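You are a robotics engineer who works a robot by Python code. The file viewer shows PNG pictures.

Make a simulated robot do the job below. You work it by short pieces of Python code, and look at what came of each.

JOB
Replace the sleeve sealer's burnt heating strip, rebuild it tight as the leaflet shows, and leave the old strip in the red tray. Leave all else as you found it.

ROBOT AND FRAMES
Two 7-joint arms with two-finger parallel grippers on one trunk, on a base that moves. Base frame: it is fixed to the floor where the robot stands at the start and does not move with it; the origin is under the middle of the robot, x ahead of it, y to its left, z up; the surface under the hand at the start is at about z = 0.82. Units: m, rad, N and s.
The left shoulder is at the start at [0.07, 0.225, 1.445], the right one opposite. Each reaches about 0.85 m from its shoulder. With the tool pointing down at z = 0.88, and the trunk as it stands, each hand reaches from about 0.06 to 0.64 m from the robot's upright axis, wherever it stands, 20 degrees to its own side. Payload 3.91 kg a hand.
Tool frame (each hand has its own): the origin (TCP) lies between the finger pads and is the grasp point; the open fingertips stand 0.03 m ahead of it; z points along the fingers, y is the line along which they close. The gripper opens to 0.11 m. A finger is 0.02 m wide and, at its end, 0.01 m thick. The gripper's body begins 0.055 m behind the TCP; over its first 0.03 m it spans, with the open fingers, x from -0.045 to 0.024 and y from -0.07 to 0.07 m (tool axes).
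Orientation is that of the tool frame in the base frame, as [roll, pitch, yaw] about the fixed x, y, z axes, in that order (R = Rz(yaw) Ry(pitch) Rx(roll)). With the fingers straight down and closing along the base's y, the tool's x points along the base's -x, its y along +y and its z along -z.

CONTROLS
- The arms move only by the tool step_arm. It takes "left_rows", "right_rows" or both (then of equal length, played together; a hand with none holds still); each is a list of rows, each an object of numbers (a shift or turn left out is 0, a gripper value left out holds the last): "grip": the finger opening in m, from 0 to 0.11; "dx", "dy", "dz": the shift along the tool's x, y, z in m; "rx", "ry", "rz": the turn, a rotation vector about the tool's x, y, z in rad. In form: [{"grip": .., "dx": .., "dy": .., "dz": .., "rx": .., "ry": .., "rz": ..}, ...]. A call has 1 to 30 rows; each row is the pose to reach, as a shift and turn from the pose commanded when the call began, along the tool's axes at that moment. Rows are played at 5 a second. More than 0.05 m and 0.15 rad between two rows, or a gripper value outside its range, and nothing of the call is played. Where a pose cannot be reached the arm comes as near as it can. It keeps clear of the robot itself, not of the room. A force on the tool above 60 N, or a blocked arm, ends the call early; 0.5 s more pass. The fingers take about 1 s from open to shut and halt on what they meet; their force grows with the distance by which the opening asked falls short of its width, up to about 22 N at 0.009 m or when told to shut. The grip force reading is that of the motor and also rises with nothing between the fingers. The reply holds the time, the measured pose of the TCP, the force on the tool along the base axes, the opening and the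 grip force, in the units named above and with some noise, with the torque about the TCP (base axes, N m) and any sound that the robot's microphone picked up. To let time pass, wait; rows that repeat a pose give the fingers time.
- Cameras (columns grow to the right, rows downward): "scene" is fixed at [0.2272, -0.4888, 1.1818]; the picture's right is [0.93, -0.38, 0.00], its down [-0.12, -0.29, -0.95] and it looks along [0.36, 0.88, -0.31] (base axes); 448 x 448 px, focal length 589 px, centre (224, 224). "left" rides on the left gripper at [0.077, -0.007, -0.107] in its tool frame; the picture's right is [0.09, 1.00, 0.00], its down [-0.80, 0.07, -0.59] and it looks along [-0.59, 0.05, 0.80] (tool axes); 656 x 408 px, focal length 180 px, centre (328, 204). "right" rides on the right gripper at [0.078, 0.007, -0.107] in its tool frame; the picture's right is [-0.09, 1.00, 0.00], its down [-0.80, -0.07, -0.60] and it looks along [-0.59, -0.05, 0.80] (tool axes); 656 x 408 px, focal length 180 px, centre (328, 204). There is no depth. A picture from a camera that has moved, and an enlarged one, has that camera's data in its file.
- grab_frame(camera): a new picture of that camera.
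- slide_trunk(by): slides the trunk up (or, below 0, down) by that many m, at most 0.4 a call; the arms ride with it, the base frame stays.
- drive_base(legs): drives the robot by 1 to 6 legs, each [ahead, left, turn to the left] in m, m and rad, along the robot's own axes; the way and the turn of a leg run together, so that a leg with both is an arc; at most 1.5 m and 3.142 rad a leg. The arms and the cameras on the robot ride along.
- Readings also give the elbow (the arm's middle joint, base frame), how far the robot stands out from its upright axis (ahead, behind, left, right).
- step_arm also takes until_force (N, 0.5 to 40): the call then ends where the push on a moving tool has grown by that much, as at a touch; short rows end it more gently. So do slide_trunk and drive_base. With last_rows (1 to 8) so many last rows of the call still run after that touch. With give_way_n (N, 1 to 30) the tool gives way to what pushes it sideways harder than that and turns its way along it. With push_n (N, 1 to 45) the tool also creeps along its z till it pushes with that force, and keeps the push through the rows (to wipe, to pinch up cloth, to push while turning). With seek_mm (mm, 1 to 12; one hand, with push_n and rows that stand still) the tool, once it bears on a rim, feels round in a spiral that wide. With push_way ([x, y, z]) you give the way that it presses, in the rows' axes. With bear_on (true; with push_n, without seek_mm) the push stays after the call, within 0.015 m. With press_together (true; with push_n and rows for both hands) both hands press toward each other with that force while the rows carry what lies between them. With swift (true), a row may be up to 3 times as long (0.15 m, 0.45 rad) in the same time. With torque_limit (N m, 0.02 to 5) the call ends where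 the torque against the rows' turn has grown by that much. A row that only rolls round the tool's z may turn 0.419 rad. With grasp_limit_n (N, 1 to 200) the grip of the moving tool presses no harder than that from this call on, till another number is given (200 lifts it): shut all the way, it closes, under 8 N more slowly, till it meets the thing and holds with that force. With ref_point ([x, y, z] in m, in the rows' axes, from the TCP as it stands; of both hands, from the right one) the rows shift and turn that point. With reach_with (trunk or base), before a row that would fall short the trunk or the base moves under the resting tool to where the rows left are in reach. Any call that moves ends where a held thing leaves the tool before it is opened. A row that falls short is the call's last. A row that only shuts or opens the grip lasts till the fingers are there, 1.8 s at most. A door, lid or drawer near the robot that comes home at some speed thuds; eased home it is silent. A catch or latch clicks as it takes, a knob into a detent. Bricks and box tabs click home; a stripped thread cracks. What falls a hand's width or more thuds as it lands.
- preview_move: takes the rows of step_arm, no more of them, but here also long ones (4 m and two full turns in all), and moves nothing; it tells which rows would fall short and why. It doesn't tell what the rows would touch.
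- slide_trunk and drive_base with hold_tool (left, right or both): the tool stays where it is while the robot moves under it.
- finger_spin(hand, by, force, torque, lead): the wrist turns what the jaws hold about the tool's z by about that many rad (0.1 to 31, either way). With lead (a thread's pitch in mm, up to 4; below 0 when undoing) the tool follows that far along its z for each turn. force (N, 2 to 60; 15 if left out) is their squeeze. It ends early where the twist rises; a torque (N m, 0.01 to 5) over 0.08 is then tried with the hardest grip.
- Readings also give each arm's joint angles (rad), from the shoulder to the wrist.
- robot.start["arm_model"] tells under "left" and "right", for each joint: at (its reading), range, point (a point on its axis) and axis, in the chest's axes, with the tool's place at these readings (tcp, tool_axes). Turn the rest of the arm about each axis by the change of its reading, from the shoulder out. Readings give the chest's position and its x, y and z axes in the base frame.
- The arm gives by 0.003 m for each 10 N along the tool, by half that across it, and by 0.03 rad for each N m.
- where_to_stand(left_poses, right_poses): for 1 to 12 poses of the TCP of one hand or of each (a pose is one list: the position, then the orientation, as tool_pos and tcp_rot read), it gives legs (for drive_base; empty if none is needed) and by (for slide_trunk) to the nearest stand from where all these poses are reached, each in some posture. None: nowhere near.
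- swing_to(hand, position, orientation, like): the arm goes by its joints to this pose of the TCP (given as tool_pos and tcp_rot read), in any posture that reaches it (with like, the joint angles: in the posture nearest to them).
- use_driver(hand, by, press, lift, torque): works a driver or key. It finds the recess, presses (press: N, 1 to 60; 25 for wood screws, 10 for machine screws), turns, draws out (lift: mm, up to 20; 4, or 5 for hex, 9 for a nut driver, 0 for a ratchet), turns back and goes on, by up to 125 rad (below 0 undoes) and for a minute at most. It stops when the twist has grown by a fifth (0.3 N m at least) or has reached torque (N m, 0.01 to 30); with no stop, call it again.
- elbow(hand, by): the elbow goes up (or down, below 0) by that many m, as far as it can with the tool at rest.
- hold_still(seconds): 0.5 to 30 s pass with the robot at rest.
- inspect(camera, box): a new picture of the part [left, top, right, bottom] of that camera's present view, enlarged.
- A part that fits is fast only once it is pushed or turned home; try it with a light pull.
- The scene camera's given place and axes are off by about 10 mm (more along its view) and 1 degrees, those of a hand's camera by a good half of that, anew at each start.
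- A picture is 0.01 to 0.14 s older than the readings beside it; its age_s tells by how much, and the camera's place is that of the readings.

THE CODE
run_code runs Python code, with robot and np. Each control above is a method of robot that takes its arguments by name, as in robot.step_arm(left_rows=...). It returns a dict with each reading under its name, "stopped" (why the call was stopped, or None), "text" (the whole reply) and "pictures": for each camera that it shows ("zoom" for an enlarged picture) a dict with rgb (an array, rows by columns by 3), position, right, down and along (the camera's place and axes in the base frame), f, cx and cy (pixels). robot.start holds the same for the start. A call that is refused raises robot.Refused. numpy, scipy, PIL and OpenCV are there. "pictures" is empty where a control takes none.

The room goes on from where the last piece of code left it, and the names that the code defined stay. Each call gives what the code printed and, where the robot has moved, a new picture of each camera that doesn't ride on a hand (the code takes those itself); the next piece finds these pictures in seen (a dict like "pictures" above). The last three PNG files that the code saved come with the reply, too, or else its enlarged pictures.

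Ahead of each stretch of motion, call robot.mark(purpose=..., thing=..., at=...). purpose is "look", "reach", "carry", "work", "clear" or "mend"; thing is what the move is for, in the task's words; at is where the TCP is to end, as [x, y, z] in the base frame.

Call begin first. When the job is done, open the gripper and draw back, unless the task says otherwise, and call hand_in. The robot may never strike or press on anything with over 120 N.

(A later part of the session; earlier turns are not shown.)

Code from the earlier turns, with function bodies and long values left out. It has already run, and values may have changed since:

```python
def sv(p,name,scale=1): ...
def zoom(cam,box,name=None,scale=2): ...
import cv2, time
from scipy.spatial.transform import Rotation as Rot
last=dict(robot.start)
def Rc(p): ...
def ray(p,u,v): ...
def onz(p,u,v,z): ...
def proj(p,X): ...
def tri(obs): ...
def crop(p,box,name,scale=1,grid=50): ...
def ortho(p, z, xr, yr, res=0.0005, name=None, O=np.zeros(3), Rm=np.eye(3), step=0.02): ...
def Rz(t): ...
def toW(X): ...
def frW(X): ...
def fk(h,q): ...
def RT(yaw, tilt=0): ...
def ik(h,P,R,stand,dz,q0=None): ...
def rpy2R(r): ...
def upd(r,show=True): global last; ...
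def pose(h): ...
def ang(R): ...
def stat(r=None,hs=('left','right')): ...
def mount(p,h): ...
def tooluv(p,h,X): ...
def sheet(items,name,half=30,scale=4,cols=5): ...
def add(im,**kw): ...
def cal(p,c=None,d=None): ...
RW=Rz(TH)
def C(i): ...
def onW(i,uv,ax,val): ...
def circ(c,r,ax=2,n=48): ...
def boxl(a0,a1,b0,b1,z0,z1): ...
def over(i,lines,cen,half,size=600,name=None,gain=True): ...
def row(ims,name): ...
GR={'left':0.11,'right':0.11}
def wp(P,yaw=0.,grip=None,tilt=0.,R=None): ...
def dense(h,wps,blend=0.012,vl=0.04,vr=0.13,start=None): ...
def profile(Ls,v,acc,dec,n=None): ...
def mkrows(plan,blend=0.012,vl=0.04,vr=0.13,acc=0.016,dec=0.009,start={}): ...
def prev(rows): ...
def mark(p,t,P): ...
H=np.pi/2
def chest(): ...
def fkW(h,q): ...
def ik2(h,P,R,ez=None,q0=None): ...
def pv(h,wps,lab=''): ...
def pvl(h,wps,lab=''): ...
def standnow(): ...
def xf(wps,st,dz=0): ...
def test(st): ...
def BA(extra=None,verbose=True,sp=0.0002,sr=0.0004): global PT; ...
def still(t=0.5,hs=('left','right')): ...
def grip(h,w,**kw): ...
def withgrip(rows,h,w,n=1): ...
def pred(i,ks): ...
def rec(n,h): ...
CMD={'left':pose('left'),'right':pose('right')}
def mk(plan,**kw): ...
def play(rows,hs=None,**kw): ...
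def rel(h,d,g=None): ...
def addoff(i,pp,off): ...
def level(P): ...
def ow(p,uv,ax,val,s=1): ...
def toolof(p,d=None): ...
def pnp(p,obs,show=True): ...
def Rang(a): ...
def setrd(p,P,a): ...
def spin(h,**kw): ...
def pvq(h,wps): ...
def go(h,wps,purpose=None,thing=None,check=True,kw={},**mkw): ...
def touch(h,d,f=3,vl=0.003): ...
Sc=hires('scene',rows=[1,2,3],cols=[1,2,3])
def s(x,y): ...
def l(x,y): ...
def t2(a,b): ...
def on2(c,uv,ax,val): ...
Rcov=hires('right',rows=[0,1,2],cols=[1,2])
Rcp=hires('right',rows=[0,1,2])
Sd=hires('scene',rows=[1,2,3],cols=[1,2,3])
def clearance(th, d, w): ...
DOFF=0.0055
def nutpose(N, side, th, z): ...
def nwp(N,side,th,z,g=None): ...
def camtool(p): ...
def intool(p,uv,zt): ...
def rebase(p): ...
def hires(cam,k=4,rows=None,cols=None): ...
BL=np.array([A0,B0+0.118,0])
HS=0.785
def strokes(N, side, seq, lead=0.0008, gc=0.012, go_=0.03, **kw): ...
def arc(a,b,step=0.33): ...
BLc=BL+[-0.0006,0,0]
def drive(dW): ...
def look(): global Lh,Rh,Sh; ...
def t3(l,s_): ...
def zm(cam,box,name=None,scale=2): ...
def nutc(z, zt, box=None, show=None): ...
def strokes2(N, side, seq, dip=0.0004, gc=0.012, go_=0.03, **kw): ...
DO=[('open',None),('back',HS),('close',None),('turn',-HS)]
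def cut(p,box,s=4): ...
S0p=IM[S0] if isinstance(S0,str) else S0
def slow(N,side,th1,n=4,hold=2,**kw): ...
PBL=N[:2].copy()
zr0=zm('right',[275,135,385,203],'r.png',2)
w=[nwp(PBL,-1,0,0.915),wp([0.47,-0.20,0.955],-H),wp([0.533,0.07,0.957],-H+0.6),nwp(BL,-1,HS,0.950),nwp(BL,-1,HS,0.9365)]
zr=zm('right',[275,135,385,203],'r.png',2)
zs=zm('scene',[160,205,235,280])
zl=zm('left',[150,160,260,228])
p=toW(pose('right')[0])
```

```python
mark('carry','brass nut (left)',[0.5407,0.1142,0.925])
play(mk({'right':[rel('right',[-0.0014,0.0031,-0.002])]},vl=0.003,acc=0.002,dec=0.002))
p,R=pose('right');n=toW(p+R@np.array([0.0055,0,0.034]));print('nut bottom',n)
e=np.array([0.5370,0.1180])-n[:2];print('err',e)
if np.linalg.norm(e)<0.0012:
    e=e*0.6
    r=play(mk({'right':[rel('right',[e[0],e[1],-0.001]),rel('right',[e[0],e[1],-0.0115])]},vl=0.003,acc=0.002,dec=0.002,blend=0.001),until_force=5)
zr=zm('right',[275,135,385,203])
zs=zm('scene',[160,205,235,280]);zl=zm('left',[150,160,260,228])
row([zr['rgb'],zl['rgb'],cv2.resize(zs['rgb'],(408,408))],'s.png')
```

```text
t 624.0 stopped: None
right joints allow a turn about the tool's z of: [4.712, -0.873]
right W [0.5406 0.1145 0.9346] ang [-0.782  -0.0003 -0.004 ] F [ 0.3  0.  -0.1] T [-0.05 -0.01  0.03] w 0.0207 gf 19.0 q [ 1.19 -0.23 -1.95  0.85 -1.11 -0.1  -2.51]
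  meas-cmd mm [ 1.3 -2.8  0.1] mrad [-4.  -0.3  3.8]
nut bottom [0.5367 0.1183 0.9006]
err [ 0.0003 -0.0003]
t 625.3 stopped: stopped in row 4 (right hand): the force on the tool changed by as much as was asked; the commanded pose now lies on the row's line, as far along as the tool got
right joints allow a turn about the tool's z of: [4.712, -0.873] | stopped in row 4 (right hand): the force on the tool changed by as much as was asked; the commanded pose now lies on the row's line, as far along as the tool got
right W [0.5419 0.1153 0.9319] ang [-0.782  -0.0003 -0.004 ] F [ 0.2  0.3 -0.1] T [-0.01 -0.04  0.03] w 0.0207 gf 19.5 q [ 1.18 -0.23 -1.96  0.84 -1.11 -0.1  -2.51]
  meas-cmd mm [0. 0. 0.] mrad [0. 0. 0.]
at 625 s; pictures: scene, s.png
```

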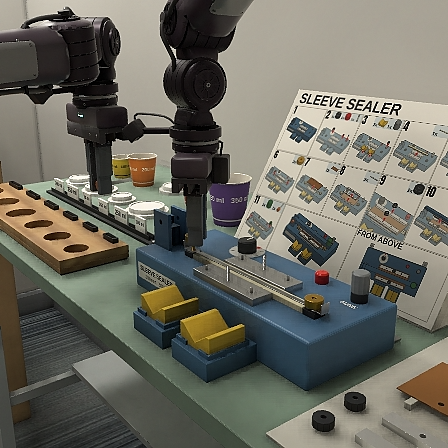

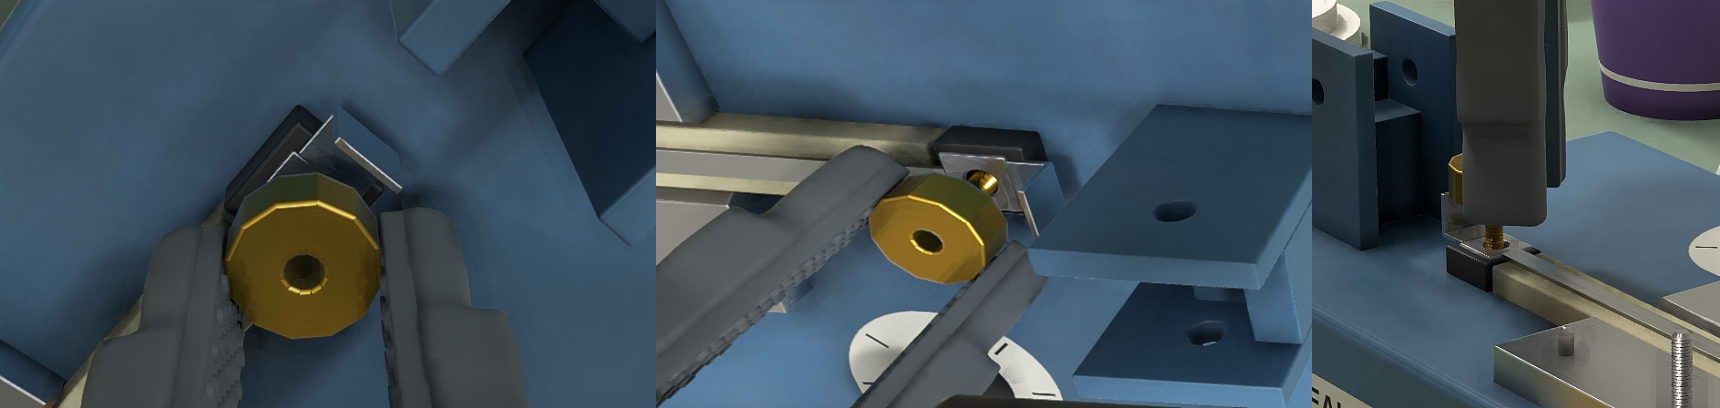

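```python
p=toW(pose('right')[0])
print('nut',onW(zr,(610/2,545/2),2,p[2]-0.022),onW(zl,(927-656,241),2,p[2]-0.022))
r=play(mk({'right':[rel('right',[-0.0009,-0.0007,0.0]),rel('right',[-0.0009,-0.0007,-0.0085])]},vl=0.002,acc=0.002,dec=0.002,blend=0.0005),until_force=6)
zr=zm('right',[275,135,385,203])
zs=zm('scene',[160,205,235,280]);zl=zm('left',[150,160,260,228])
row([zr['rgb'],zl['rgb'],cv2.resize(zs['rgb'],(408,408))],'s.png')
```

```text
nut [0.538  0.1191 0.9099] [0.5373 0.1183 0.9099]
t 627.2 stopped: stopped in row 6 (right hand): the force on the tool changed by as much as was asked; the commanded pose now lies on the row's line, as far along as the tool got
right joints allow a turn about the tool's z of: [4.538, -0.698] | stopped in row 6 (right hand): the force on the tool changed by as much as was asked; the commanded pose now lies on the row's line, as far along as the tool got
right W [0.541  0.1137 0.9234] ang [-0.784  -0.0017 -0.0025] F [ 2.1 -1.6  0.2] T [-0.02 -0.05 -0.01] w 0.0207 gf 19.3 q [ 1.17 -0.24 -1.97  0.82 -1.09 -0.1  -2.52]
  meas-cmd mm [0. 0. 0.] mrad [0. 0. 0.]
at 627 s; pictures: scene, s.png
```

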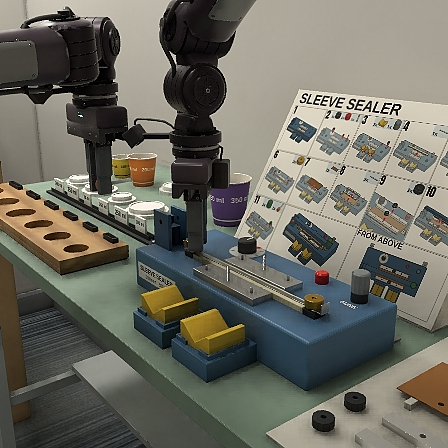

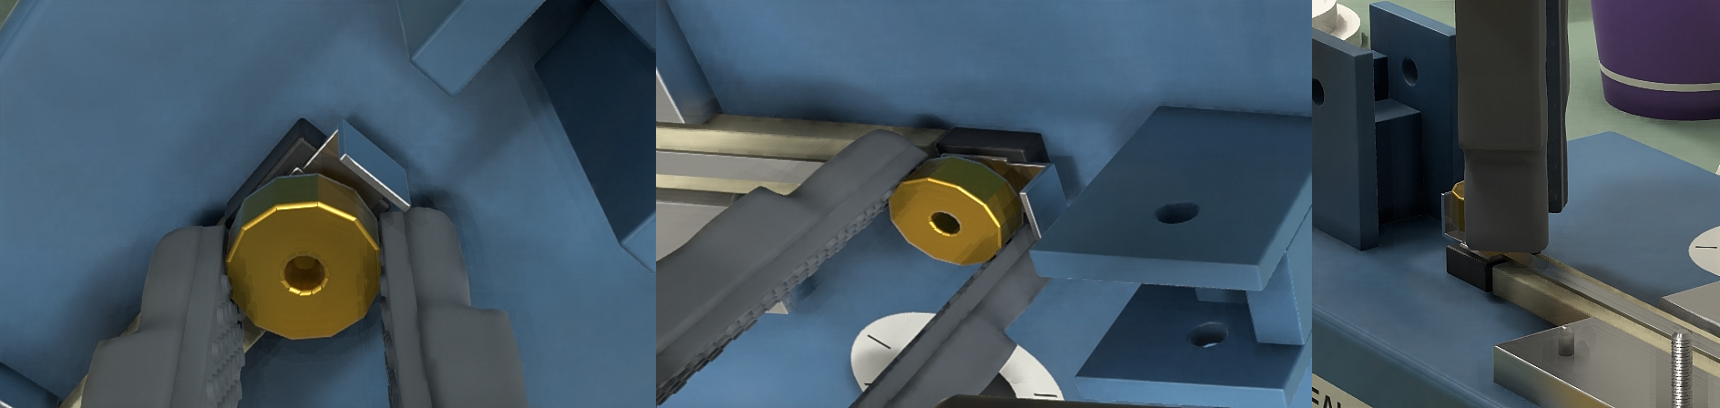

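```python
mark('work','brass nut (left)',toW(nutpose(BLc,-1,-HS,0.9225)[0]))
R0=pose('right')[1];d=R0.T@frW([0.0013,-0.0013,0]);ts=arc(HS,-HS);rows=[]
for i,t in enumerate(ts):
    u=(HS-t)/(2*HS);s=min(1,(i+1)/2)
    rows.append(dict(rz=float(HS-t),dx=float(d[0]*s),dy=float(d[1]*s),dz=float(0.001*u),grip=0.012))
r=robot.step_arm(right_rows=rows,ref_point=[DOFF,0,0],torque_limit=0.25);upd(r,False);stat(r,['right'])
assert not r['stopped']
ST=dict(th=-HS,z=0.9226,z0=0.9234,turned=-2*HS);GR['right']=0.012
ZL=[zm('scene',[160,205,235,280])['rgb']]
for i in range(2):
    ST['z0']-=0.0003
    r=strokes2(BLc,-1,DO+DO,dip=0.0005,torque_limit=0.25)
    if r['stopped']: break
ZL.append(zm('scene',[160,205,235,280])['rgb'])
row([cv2.resize(x[150:330,100:280],None,fx=4,fy=4,interpolation=cv2.INTER_CUBIC) for x in ZL],'r.png')
```

```text
t 628.8 stopped: None
right joints allow a turn about the tool's z of: [2.967, -2.269]
right W [0.5328 0.114  0.9246] ang [-2.359   0.0004  0.0018] F [-2.  -1.4  2.4] T [-0.09  0.04  0.06] w 0.0207 gf 19.0 q [ 0.99 -0.18 -1.58  0.78 -1.2  -0.47 -1.18]
t 637.7 stopped: None
right joints allow a turn about the tool's z of: [2.967, -2.443]
right W [0.533  0.1141 0.9242] ang [-2.359   0.0018 -0.001 ] F [-2.7  0.1  1.8] T [0.   0.04 0.04] w 0.0207 gf 20.7 q [ 0.99 -0.18 -1.58  0.78 -1.2  -0.46 -1.18]
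    28 rows {'th': -0.785, 'z': 0.9226, 'z0': 0.9231, 'turned': -4.71} meas-cmd [ 0.7 -0.1  1.6]
t 646.5 stopped: None
right joints allow a turn about the tool's z of: [3.142, -2.443]
right W [0.532  0.1141 0.9231] ang [-2.36    0.004  -0.0031] F [-3.9 -1.4 -0.9] T [-0.15  0.09  0.06] w 0.0205 gf 20.1 q [ 0.99 -0.18 -1.58  0.78 -1.21 -0.46 -1.17]
    28 rows {'th': -0.785, 'z': 0.9223, 'z0': 0.9228, 'turned': -7.85} meas-cmd [-0.4 -0.1  0.8]
at 647 s; pictures: scene, r.png
```

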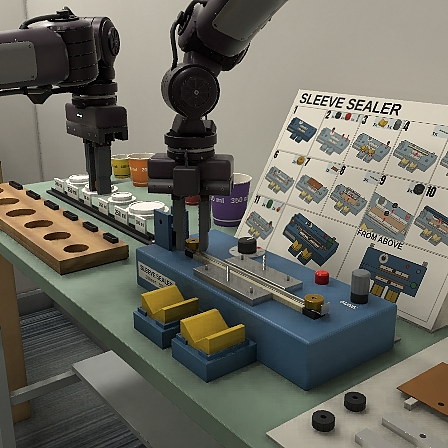

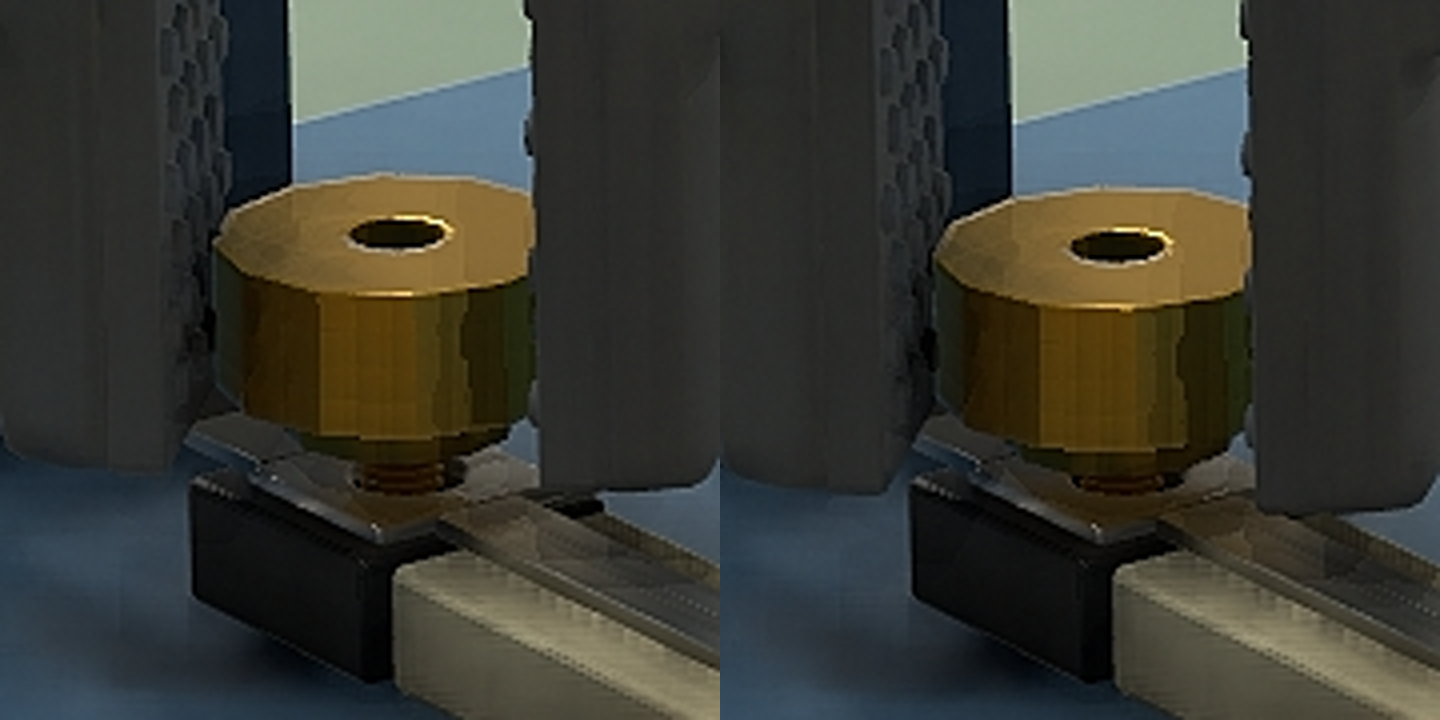

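```python
for i in range(6):
    ST['z0']=max(0.9213,ST['z0']-0.0003)
    r=strokes2(BLc,-1,DO+DO,dip=0.0004,gc=0.012 if i<5 else 0.0,torque_limit=0.3)
    if r['stopped'] or last['right_grip_width']>0.0209: break
ZL.append(zm('scene',[160,205,235,280])['rgb'])
row([cv2.resize(x[150:330,100:280],None,fx=4,fy=4,interpolation=cv2.INTER_CUBIC) for x in ZL[-2:]],'r.png')
Sh=hires('scene',rows=[2],cols=[1])
row([cut(p,[720,935,830,1045]) for p in (S0p,Sc,Sd,Sh)],'s.png')
```

```text
t 655.6 stopped: None
right joints allow a turn about the tool's z of: [3.142, -2.443]
right W [0.5318 0.114  0.9235] ang [-2.357   0.0025 -0.0017] F [-3.9 -1.9  2.6] T [-0.02  0.06  0.02] w 0.0205 gf 19.9 q [ 1.   -0.18 -1.59  0.78 -1.21 -0.45 -1.17]
    28 rows {'th': -0.785, 'z': 0.9221, 'z0': 0.9225, 'turned': -10.99} meas-cmd [-0.5 -0.2  1.4]
t 664.9 stopped: None
right joints allow a turn about the tool's z of: [3.142, -2.443]
right W [0.5317 0.1141 0.9226] ang [-2.357   0.0017 -0.0068] F [-3.6 -1.9 -0.4] T [-0.18  0.06  0.01] w 0.0205 gf 19.7 q [ 1.01 -0.19 -1.62  0.79 -1.2  -0.43 -1.15]
    28 rows {'th': -0.785, 'z': 0.9218, 'z0': 0.9222, 'turned': -14.13} meas-cmd [-0.6 -0.1  0.8]
t 674.4 stopped: None
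right joints allow a turn about the tool's z of: [3.316, -2.443]
right W [0.5321 0.1144 0.9234] ang [-2.36    0.0033 -0.0024] F [-1.5  0.1  2.6] T [-0.03 -0.06  0.03] w 0.0206 gf 19.6 q [ 1.02 -0.19 -1.64  0.79 -1.2  -0.4  -1.13]
    28 rows {'th': -0.785, 'z': 0.9215, 'z0': 0.9219, 'turned': -17.27} meas-cmd [-0.2  0.2  1.9]
t 682.9 stopped: None
right joints allow a turn about the tool's z of: [3.142, -2.443]
right W [0.5317 0.1129 0.9215] ang [-2.362   0.0017 -0.0025] F [-2.6  0.2  0. ] T [ 0.03 -0.05  0.03] w 0.0206 gf 19.8 q [ 1.02 -0.19 -1.64  0.8  -1.2  -0.4  -1.13]
    28 rows {'th': -0.785, 'z': 0.9212, 'z0': 0.9216, 'turned': -20.41} meas-cmd [-0.6 -1.3  0.3]
t 691.3 stopped: None
right joints allow a turn about the tool's z of: [3.142, -2.443]
right W [0.5316 0.1129 0.9211] ang [-2.36    0.001  -0.0047] F [-3.6  2.2  0.1] T [0.02 0.04 0.03] w 0.0206 gf 19.5 q [ 1.02 -0.19 -1.64  0.79 -1.2  -0.41 -1.14]
    28 rows {'th': -0.785, 'z': 0.9209, 'z0': 0.9213, 'turned': -23.55} meas-cmd [-0.7 -1.4  0.2]
t 701.3 stopped: None
right joints allow a turn about the tool's z of: [3.316, -2.443]
right W [0.5321 0.1131 0.9217] ang [-2.35    0.0011 -0.0003] F [-3.3  1.8  2.5] T [0.07 0.07 0.16] w 0.0211 gf 22.1 q [ 1.03 -0.19 -1.66  0.8  -1.19 -0.39 -1.13]
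    28 rows {'th': -0.785, 'z': 0.9209, 'z0': 0.9213, 'turned': -26.69} meas-cmd [-0.2 -1.1  0.8]
at 701 s; pictures: scene, r.png, s.png
```

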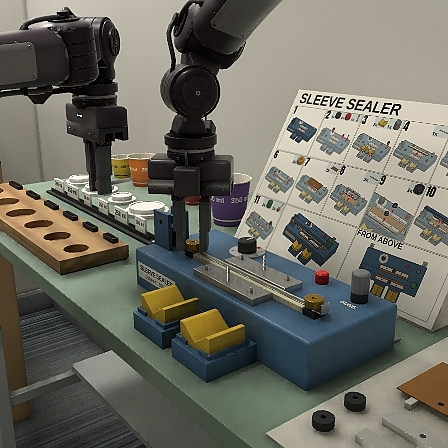

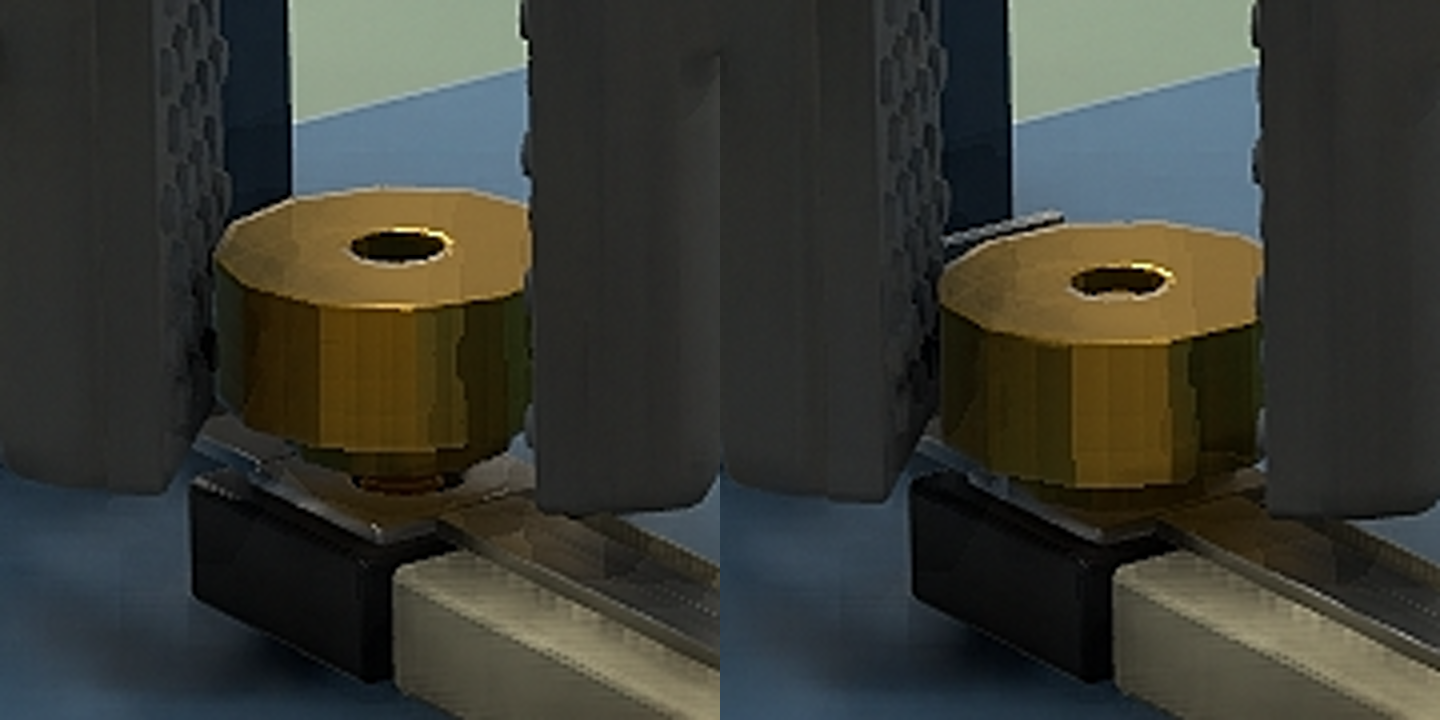

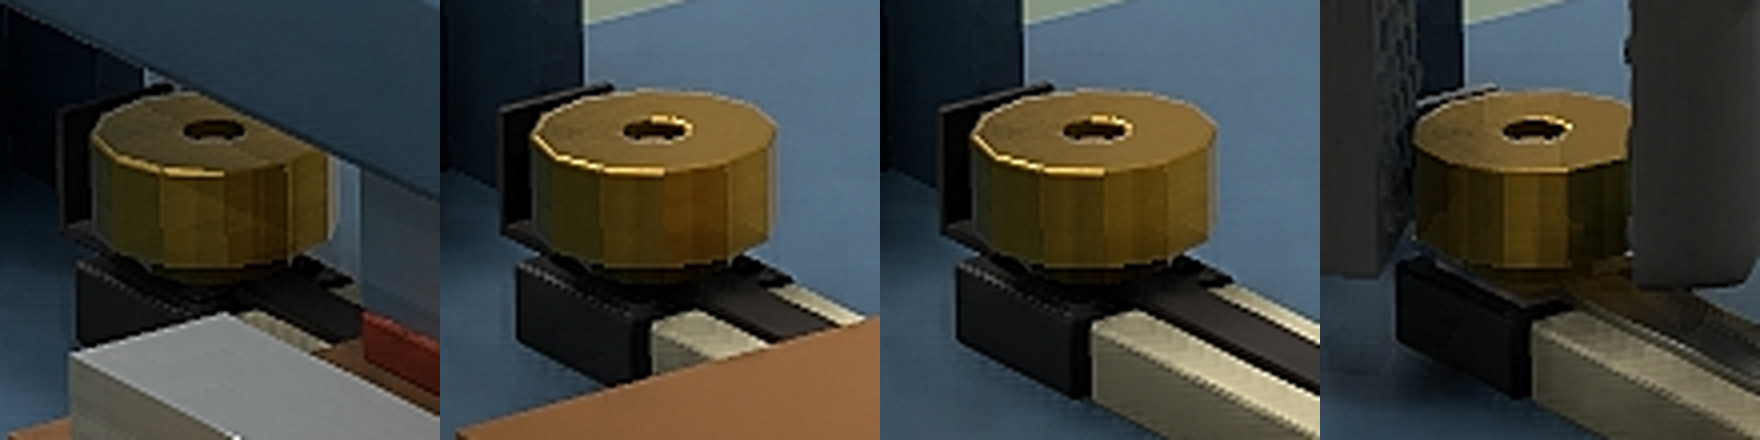

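```python
mark('clear','brass nut (left)',[0.532,0.114,0.95])
grip('right',0.030)
CMD['right']=pose('right')
w=[nwp(BLc,-1,-HS,0.952,0.030),wp([0.535,0.03,0.962],-H-0.3,0.030),wp([0.54,-0.19,0.955],-H,0.034),wp([0.5935,-0.38,0.915],-H,0.095),wp([0.5935,-0.3894,0.878],-H,0.095)]
go('right',w,'reach','brown cover')
Rh=hires('right',rows=[0,1,2],cols=[1,2])
row([cv2.resize(p['rgb'][100:1000,656:1968],None,fx=0.7,fy=0.7) for p in (Rcp,Rh)],'r.png')
ortho(C(Rh),0.831,(0.53,0.66),(-0.43,-0.21),0.0002,'o.png',Rm=RW,step=0.01);
Sh=hires('scene',rows=[2,3],cols=[1,2,3]);crop(Sh,[600,900,1792,1700],'s.png',1,100)
```

```text
t 702.6 stopped: None
right joints allow a turn about the tool's z of: [3.316, -2.443]
right W [0.5335 0.115  0.9219] ang [-2.352   0.0018 -0.001 ] F [ 0.2 -0.3  0.7] T [-0.03 -0.03 -0.02] w 0.03 gf 0.0 q [ 1.03 -0.19 -1.66  0.79 -1.19 -0.38 -1.13]
  meas-cmd mm [1.2 0.8 1. ] mrad [-1.   1.8  3.8]
t 707.5 stopped: None
right joints allow a turn about the tool's z of: [5.76, -0.524]
right W [ 0.5918 -0.3924  0.8783] ang [-1.572  -0.0026 -0.    ] F [ 0.3 -0.9 -0.9] T [0.01 0.02 0.01] w 0.0947 gf 0.1 q [ 1.    1.17 -1.9   1.53 -0.7  -0.19 -2.52]
  meas-cmd mm [-1.7 -3.   0.3] mrad [-0.  -2.6 -1.2]
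at 708 s; pictures: scene, r.png, o.png, s.png
```

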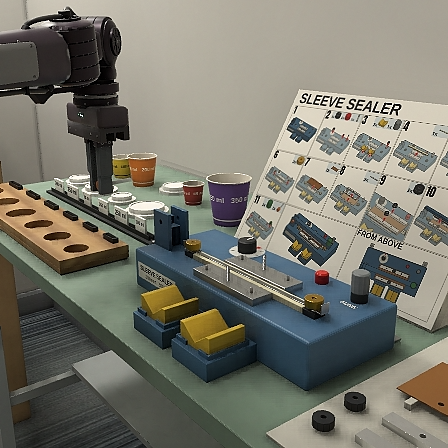

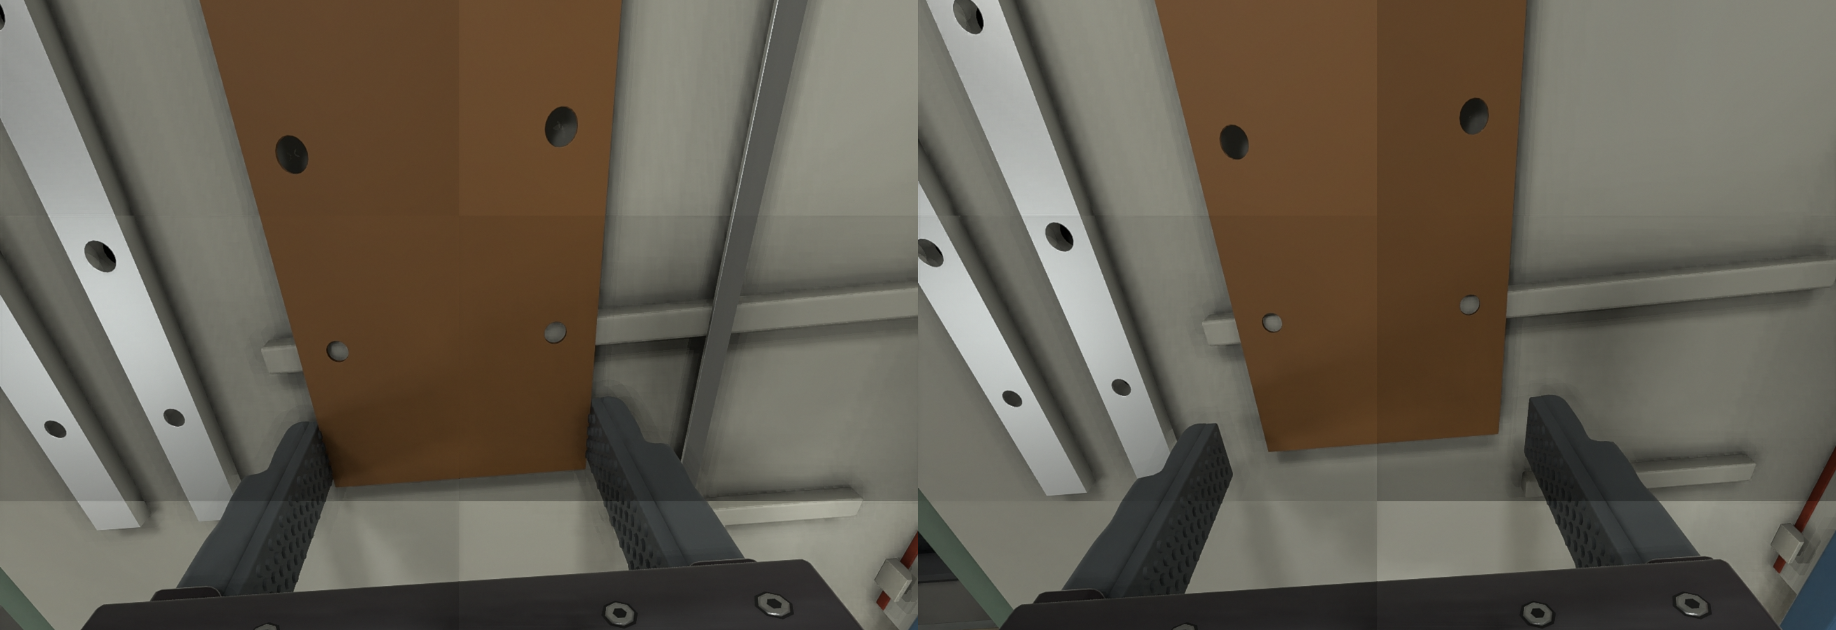

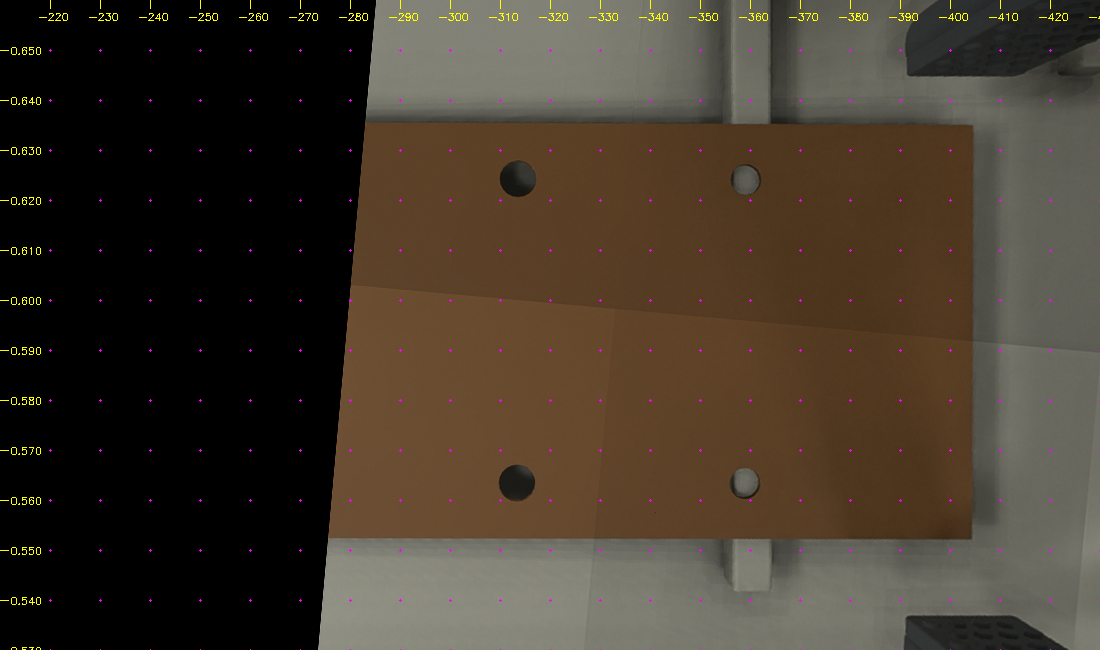

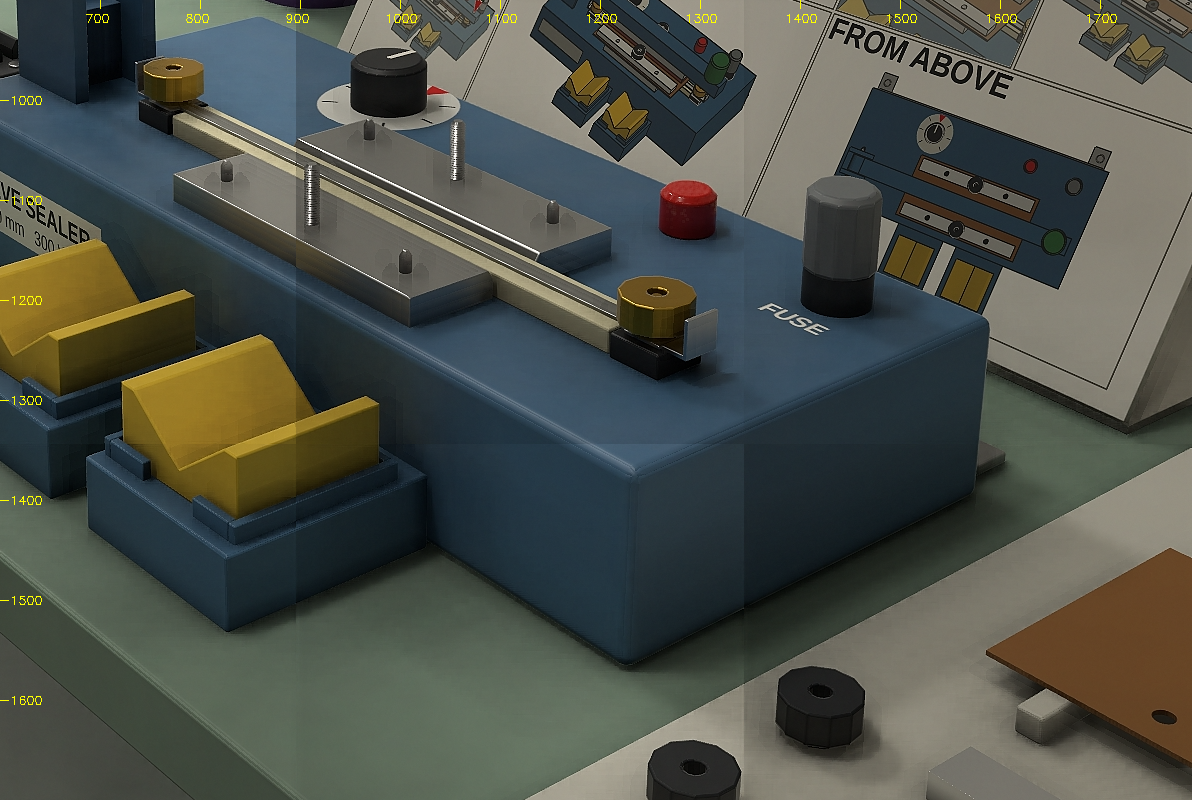

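```python
CMD['right']=pose('right')
go('right',[wp([0.5937,-0.3902,0.8575],-H,0.095)],'reach','brown cover')
grip('right',0.0)
rec('coverpick','right')
Rh=hires('right',rows=[0,1,2],cols=[1,2])
row([cv2.resize(p['rgb'][100:1000,656:1968],None,fx=0.7,fy=0.7) for p in (Rcov,Rh)],'r.png')
```

```text
t 708.4 stopped: None
right joints allow a turn about the tool's z of: [6.283, -0.524]
right W [ 0.5928 -0.3867  0.8575] ang [-1.572  -0.0006 -0.    ] F [-0.2  0.4 -0.5] T [0.02 0.   0.02] w 0.0947 gf 0.1 q [ 0.96  1.11 -1.91  1.46 -0.66 -0.17 -2.53]
  meas-cmd mm [-0.9  3.5 -0. ] mrad [ 0.  -0.6 -1.2]
t 709.7 stopped: None
right joints allow a turn about the tool's z of: [6.283, -0.524]
right W [ 0.593  -0.387   0.8577] ang [-1.576   0.0026 -0.002 ] F [-0.3  0.4 -0.8] T [0.02 0.   0.01] w 0.0811 gf 21.9 q [ 0.96  1.11 -1.9   1.45 -0.66 -0.17 -2.53]
  meas-cmd mm [-0.7  3.2  0.2] mrad [-2.   2.6 -5.2]
rec coverpick [ 0.593  -0.387   0.8577] [-1.576   0.0026 -0.002 ]
at 710 s; pictures: scene, r.png
```

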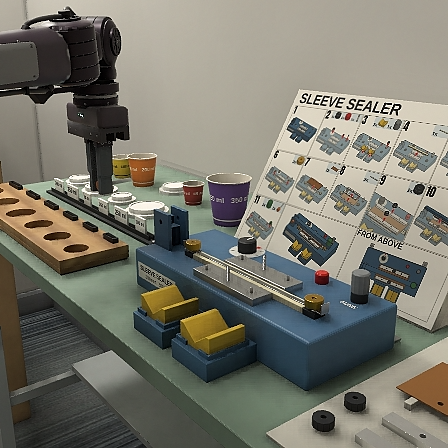

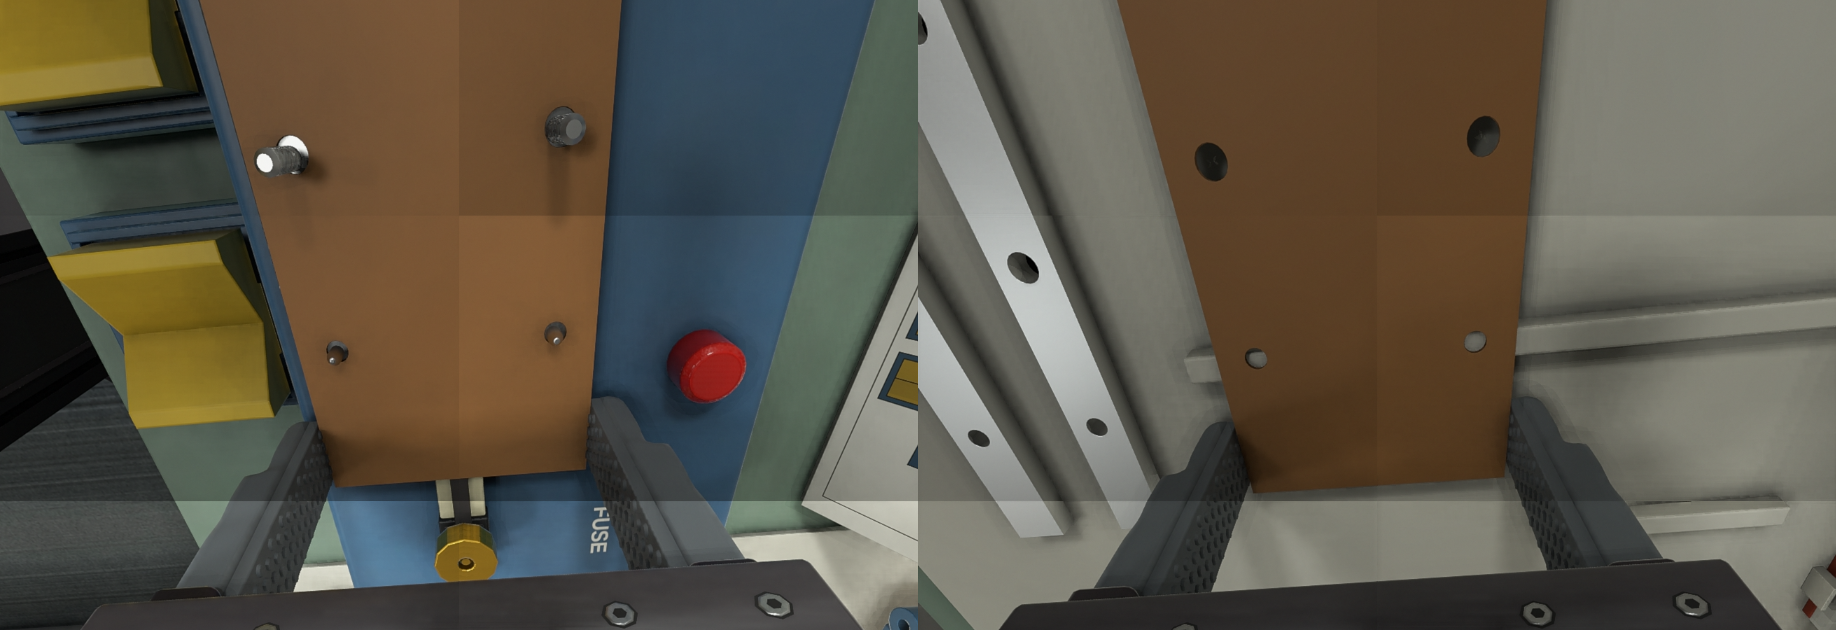

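```python
Rcpick=Rh
CMD['right']=pose('right')
w=[wp([0.593,-0.387,0.885],-H-0.003),wp([0.540,-0.36,0.955],-H-0.003),wp([0.535,-0.22,0.963],-H-0.003),wp([0.536,-0.0734,0.962],-H-0.003),wp([0.5368,-0.0734,0.942],-H-0.003)]
go('right',w,'carry','brown cover',vl=0.035,acc=0.012)
look()
crop(Rh,[656,0,1968,1000],'r.png',1,100)
crop(Sh,[600,800,1500,1350],'s.png',1.5,100)
crop(Lh,[200,400,1100,1100],'l.png',1.5,100)
```

```text
t 713.8 stopped: None
right joints allow a turn about the tool's z of: [4.887, -1.571]
right W [ 0.5356 -0.0748  0.9429] ang [-1.573  -0.0026  0.007 ] F [ 0.6 -0.1 -0.4] T [-0.01  0.01  0.01] w 0.0811 gf 22.1 q [ 1.09  0.49 -1.74  1.62 -1.16 -0.44 -1.77]
  meas-cmd mm [-1.2 -1.4  0.9] mrad [ 7.  -2.6  0.8]
at 714 s; pictures: scene, r.png, s.png, l.png
```

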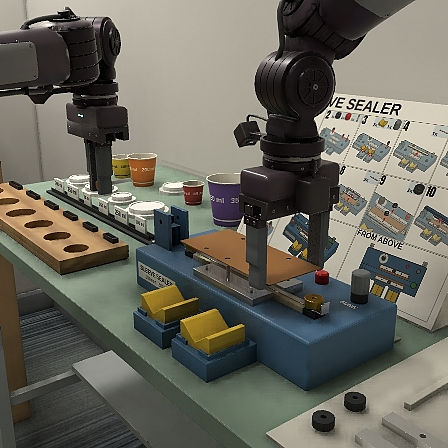

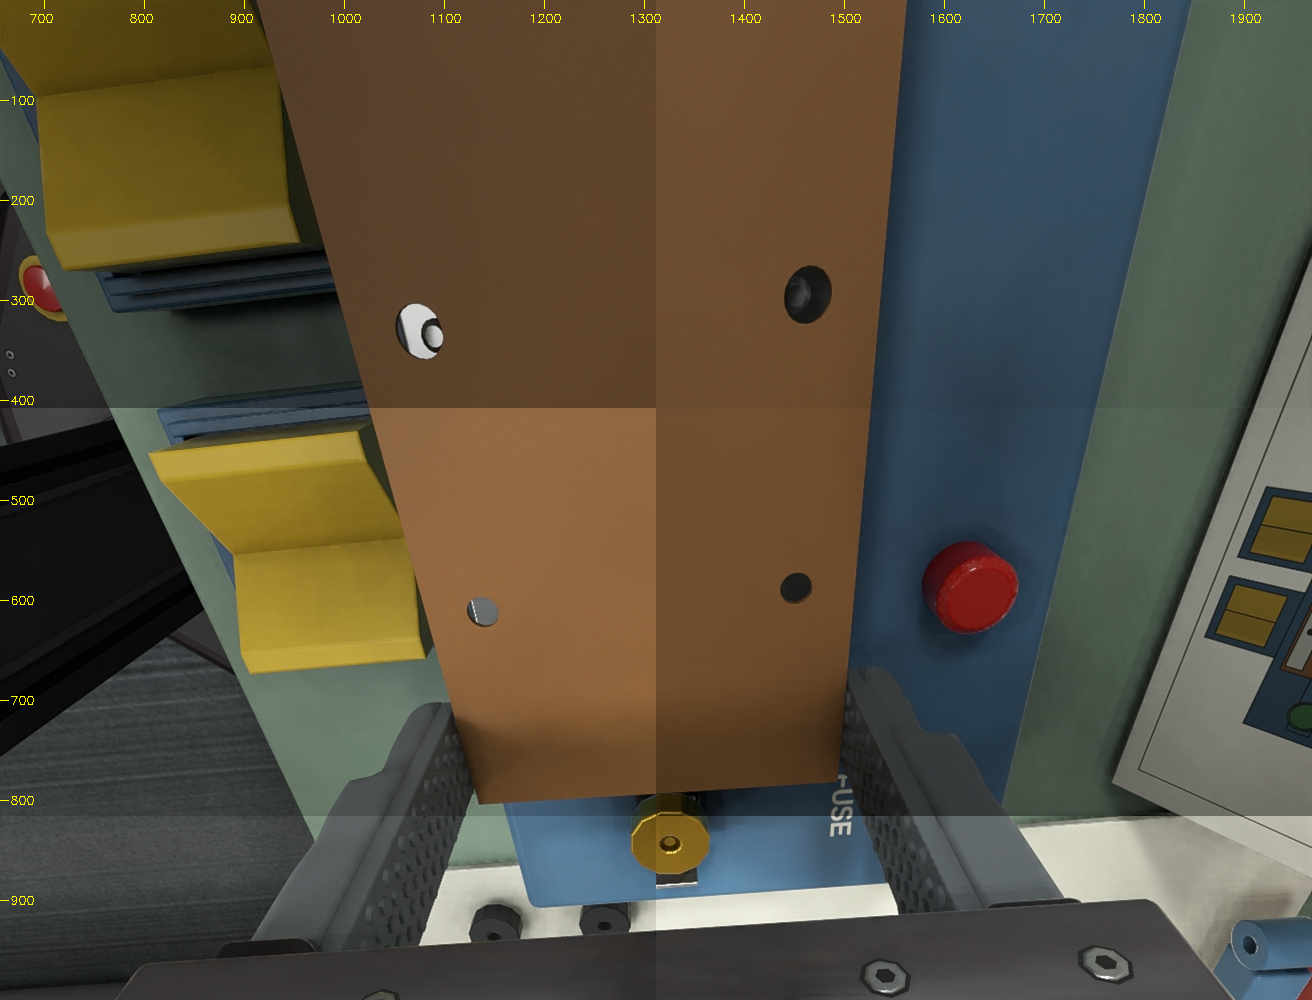

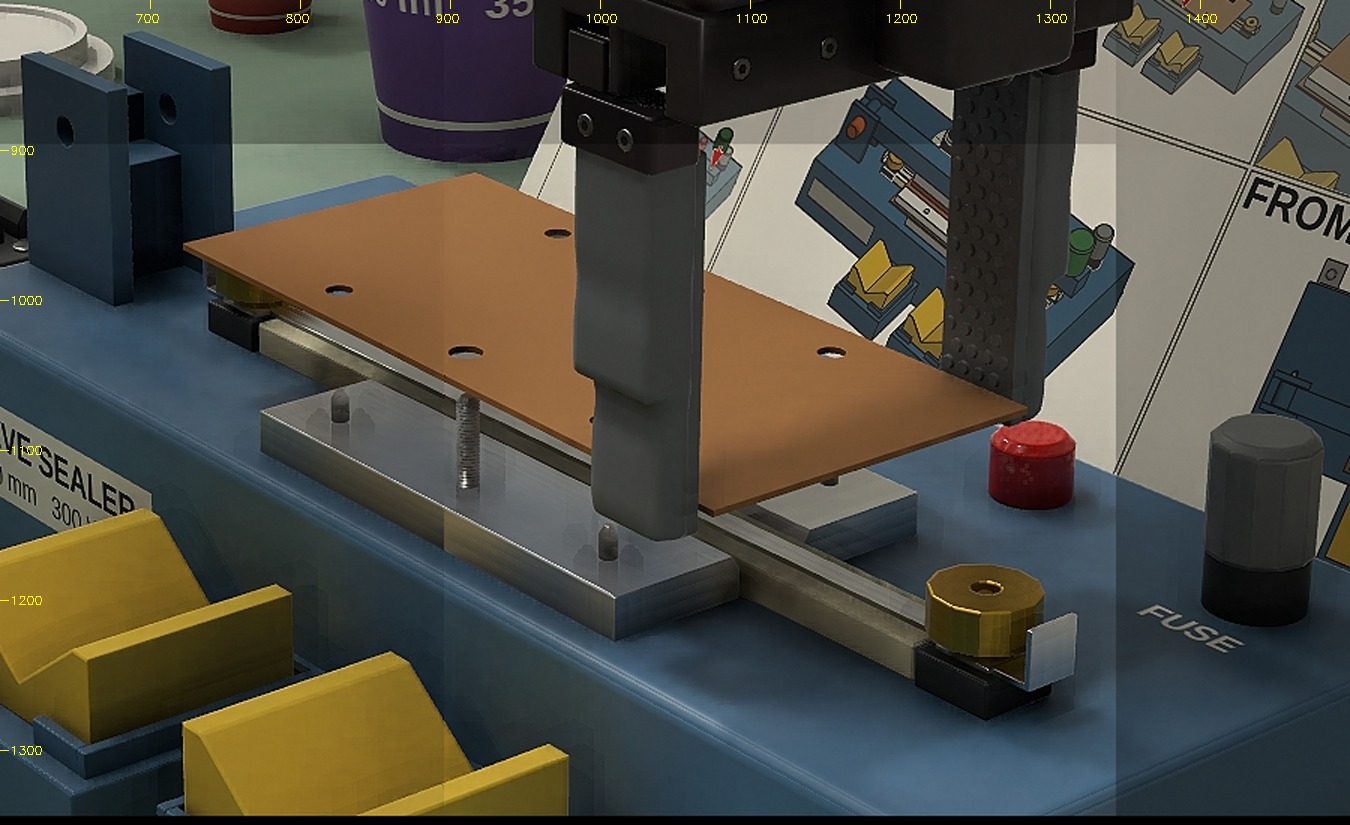

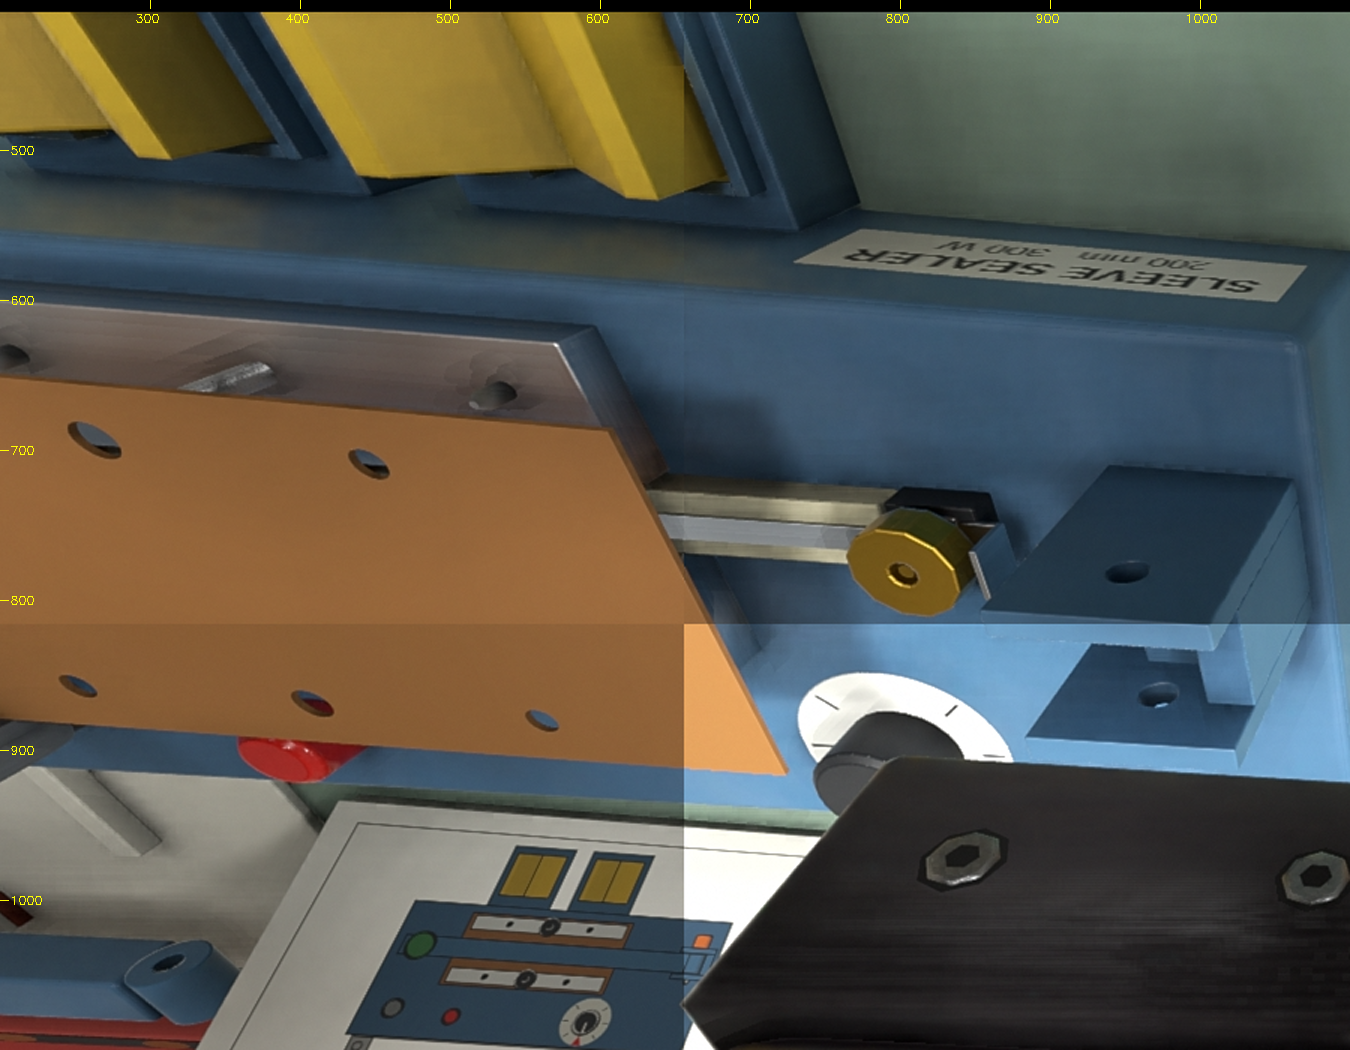

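```python
zc=toW(pose('right')[0])[2]-0.0265
for n,uv in dict(hF=(1075,331.5),hB=(1463.5,294.5),pF=(1139,612),pB=(1451.5,587.5)).items(): print(n,onW(Rh,uv,2,zc))
for n,uv in dict(sF=(1090,336),sB=(1453,294)).items(): print(n,onW(Rh,uv,2,0.908))
for n,(l,s) in dict(hF=((263.5,693),(910.5,1034.5)),pLF=((346.5*1+99.5,709),(826.5,993)),pLB=((561.5,880),(972,955.5)),cLF=((607,686),(722.5,964)),cLB=((724.5,916),(917,915.5)),pRB=((252,857),(1154.5,1035))).items(): print(n,t3(l,s))
```

```text
hF [0.5059 0.0012 0.9163]
hB [0.567  0.0005 0.9163]
pF [ 0.5054 -0.0445  0.9163]
pB [ 0.5663 -0.0452  0.9163]
sF [0.506  0.0003 0.908 ]
sB [0.5667 0.0006 0.908 ]
hF (array([0.507 , 0.0017, 0.917 ]), [0.2, 0.2])
pLF (array([0.5077, 0.0467, 0.9174]), [0.2, 0.2])
pLB (array([0.5678, 0.0456, 0.9176]), [0.4, 0.4])
cLF (array([0.4975, 0.0917, 0.9169]), [0.2, 0.2])
cLB (array([0.5795, 0.0904, 0.9177]), [0.3, 0.3])
pRB (array([ 0.5665, -0.0446,  0.9169]), [0.3, 0.3])
at 714 s; pictures: none, as the robot has not moved
```

```python
def relrot(h,d,dyaw,about,g=None):
    p,R=CMD[h];Q=Rot.from_rotvec([0,0,dyaw]).as_matrix();c=p+frW(about)
    return (c+Q@(p-c)+frW(d),Q@R,g)
a=relrot('right',[-0.0001,-0.0004,-0.003],0.012,[0,0.0745,0]);b=(a[0]+np.array([0,0,-0.0125]),a[1],None)
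mark('carry','brown cover',[0.5368,-0.0745,0.9157])
r=play(mk({'right':[a,b]},vl=0.004,acc=0.002,dec=0.002,blend=0.002),until_force=2)
look()
crop(Rh,[900,200,1700,850],'r.png',1.5,100)
crop(Sh,[600,850,1400,1300],'s.png',1.5,100)
```

```text
t 715.8 stopped: None
right joints allow a turn about the tool's z of: [5.061, -1.571]
right W [ 0.5359 -0.0755  0.9261] ang [-1.563  -0.0015  0.006 ] F [0.2 0.  0.2] T [-0.05 -0.03  0.02] w 0.0811 gf 21.6 q [ 1.07  0.48 -1.76  1.57 -1.12 -0.45 -1.81]
  meas-cmd mm [-1.7 -1.7 -0.4] mrad [ 6.  -1.5 -1.2]
at 716 s; pictures: scene, r.png, s.png
```

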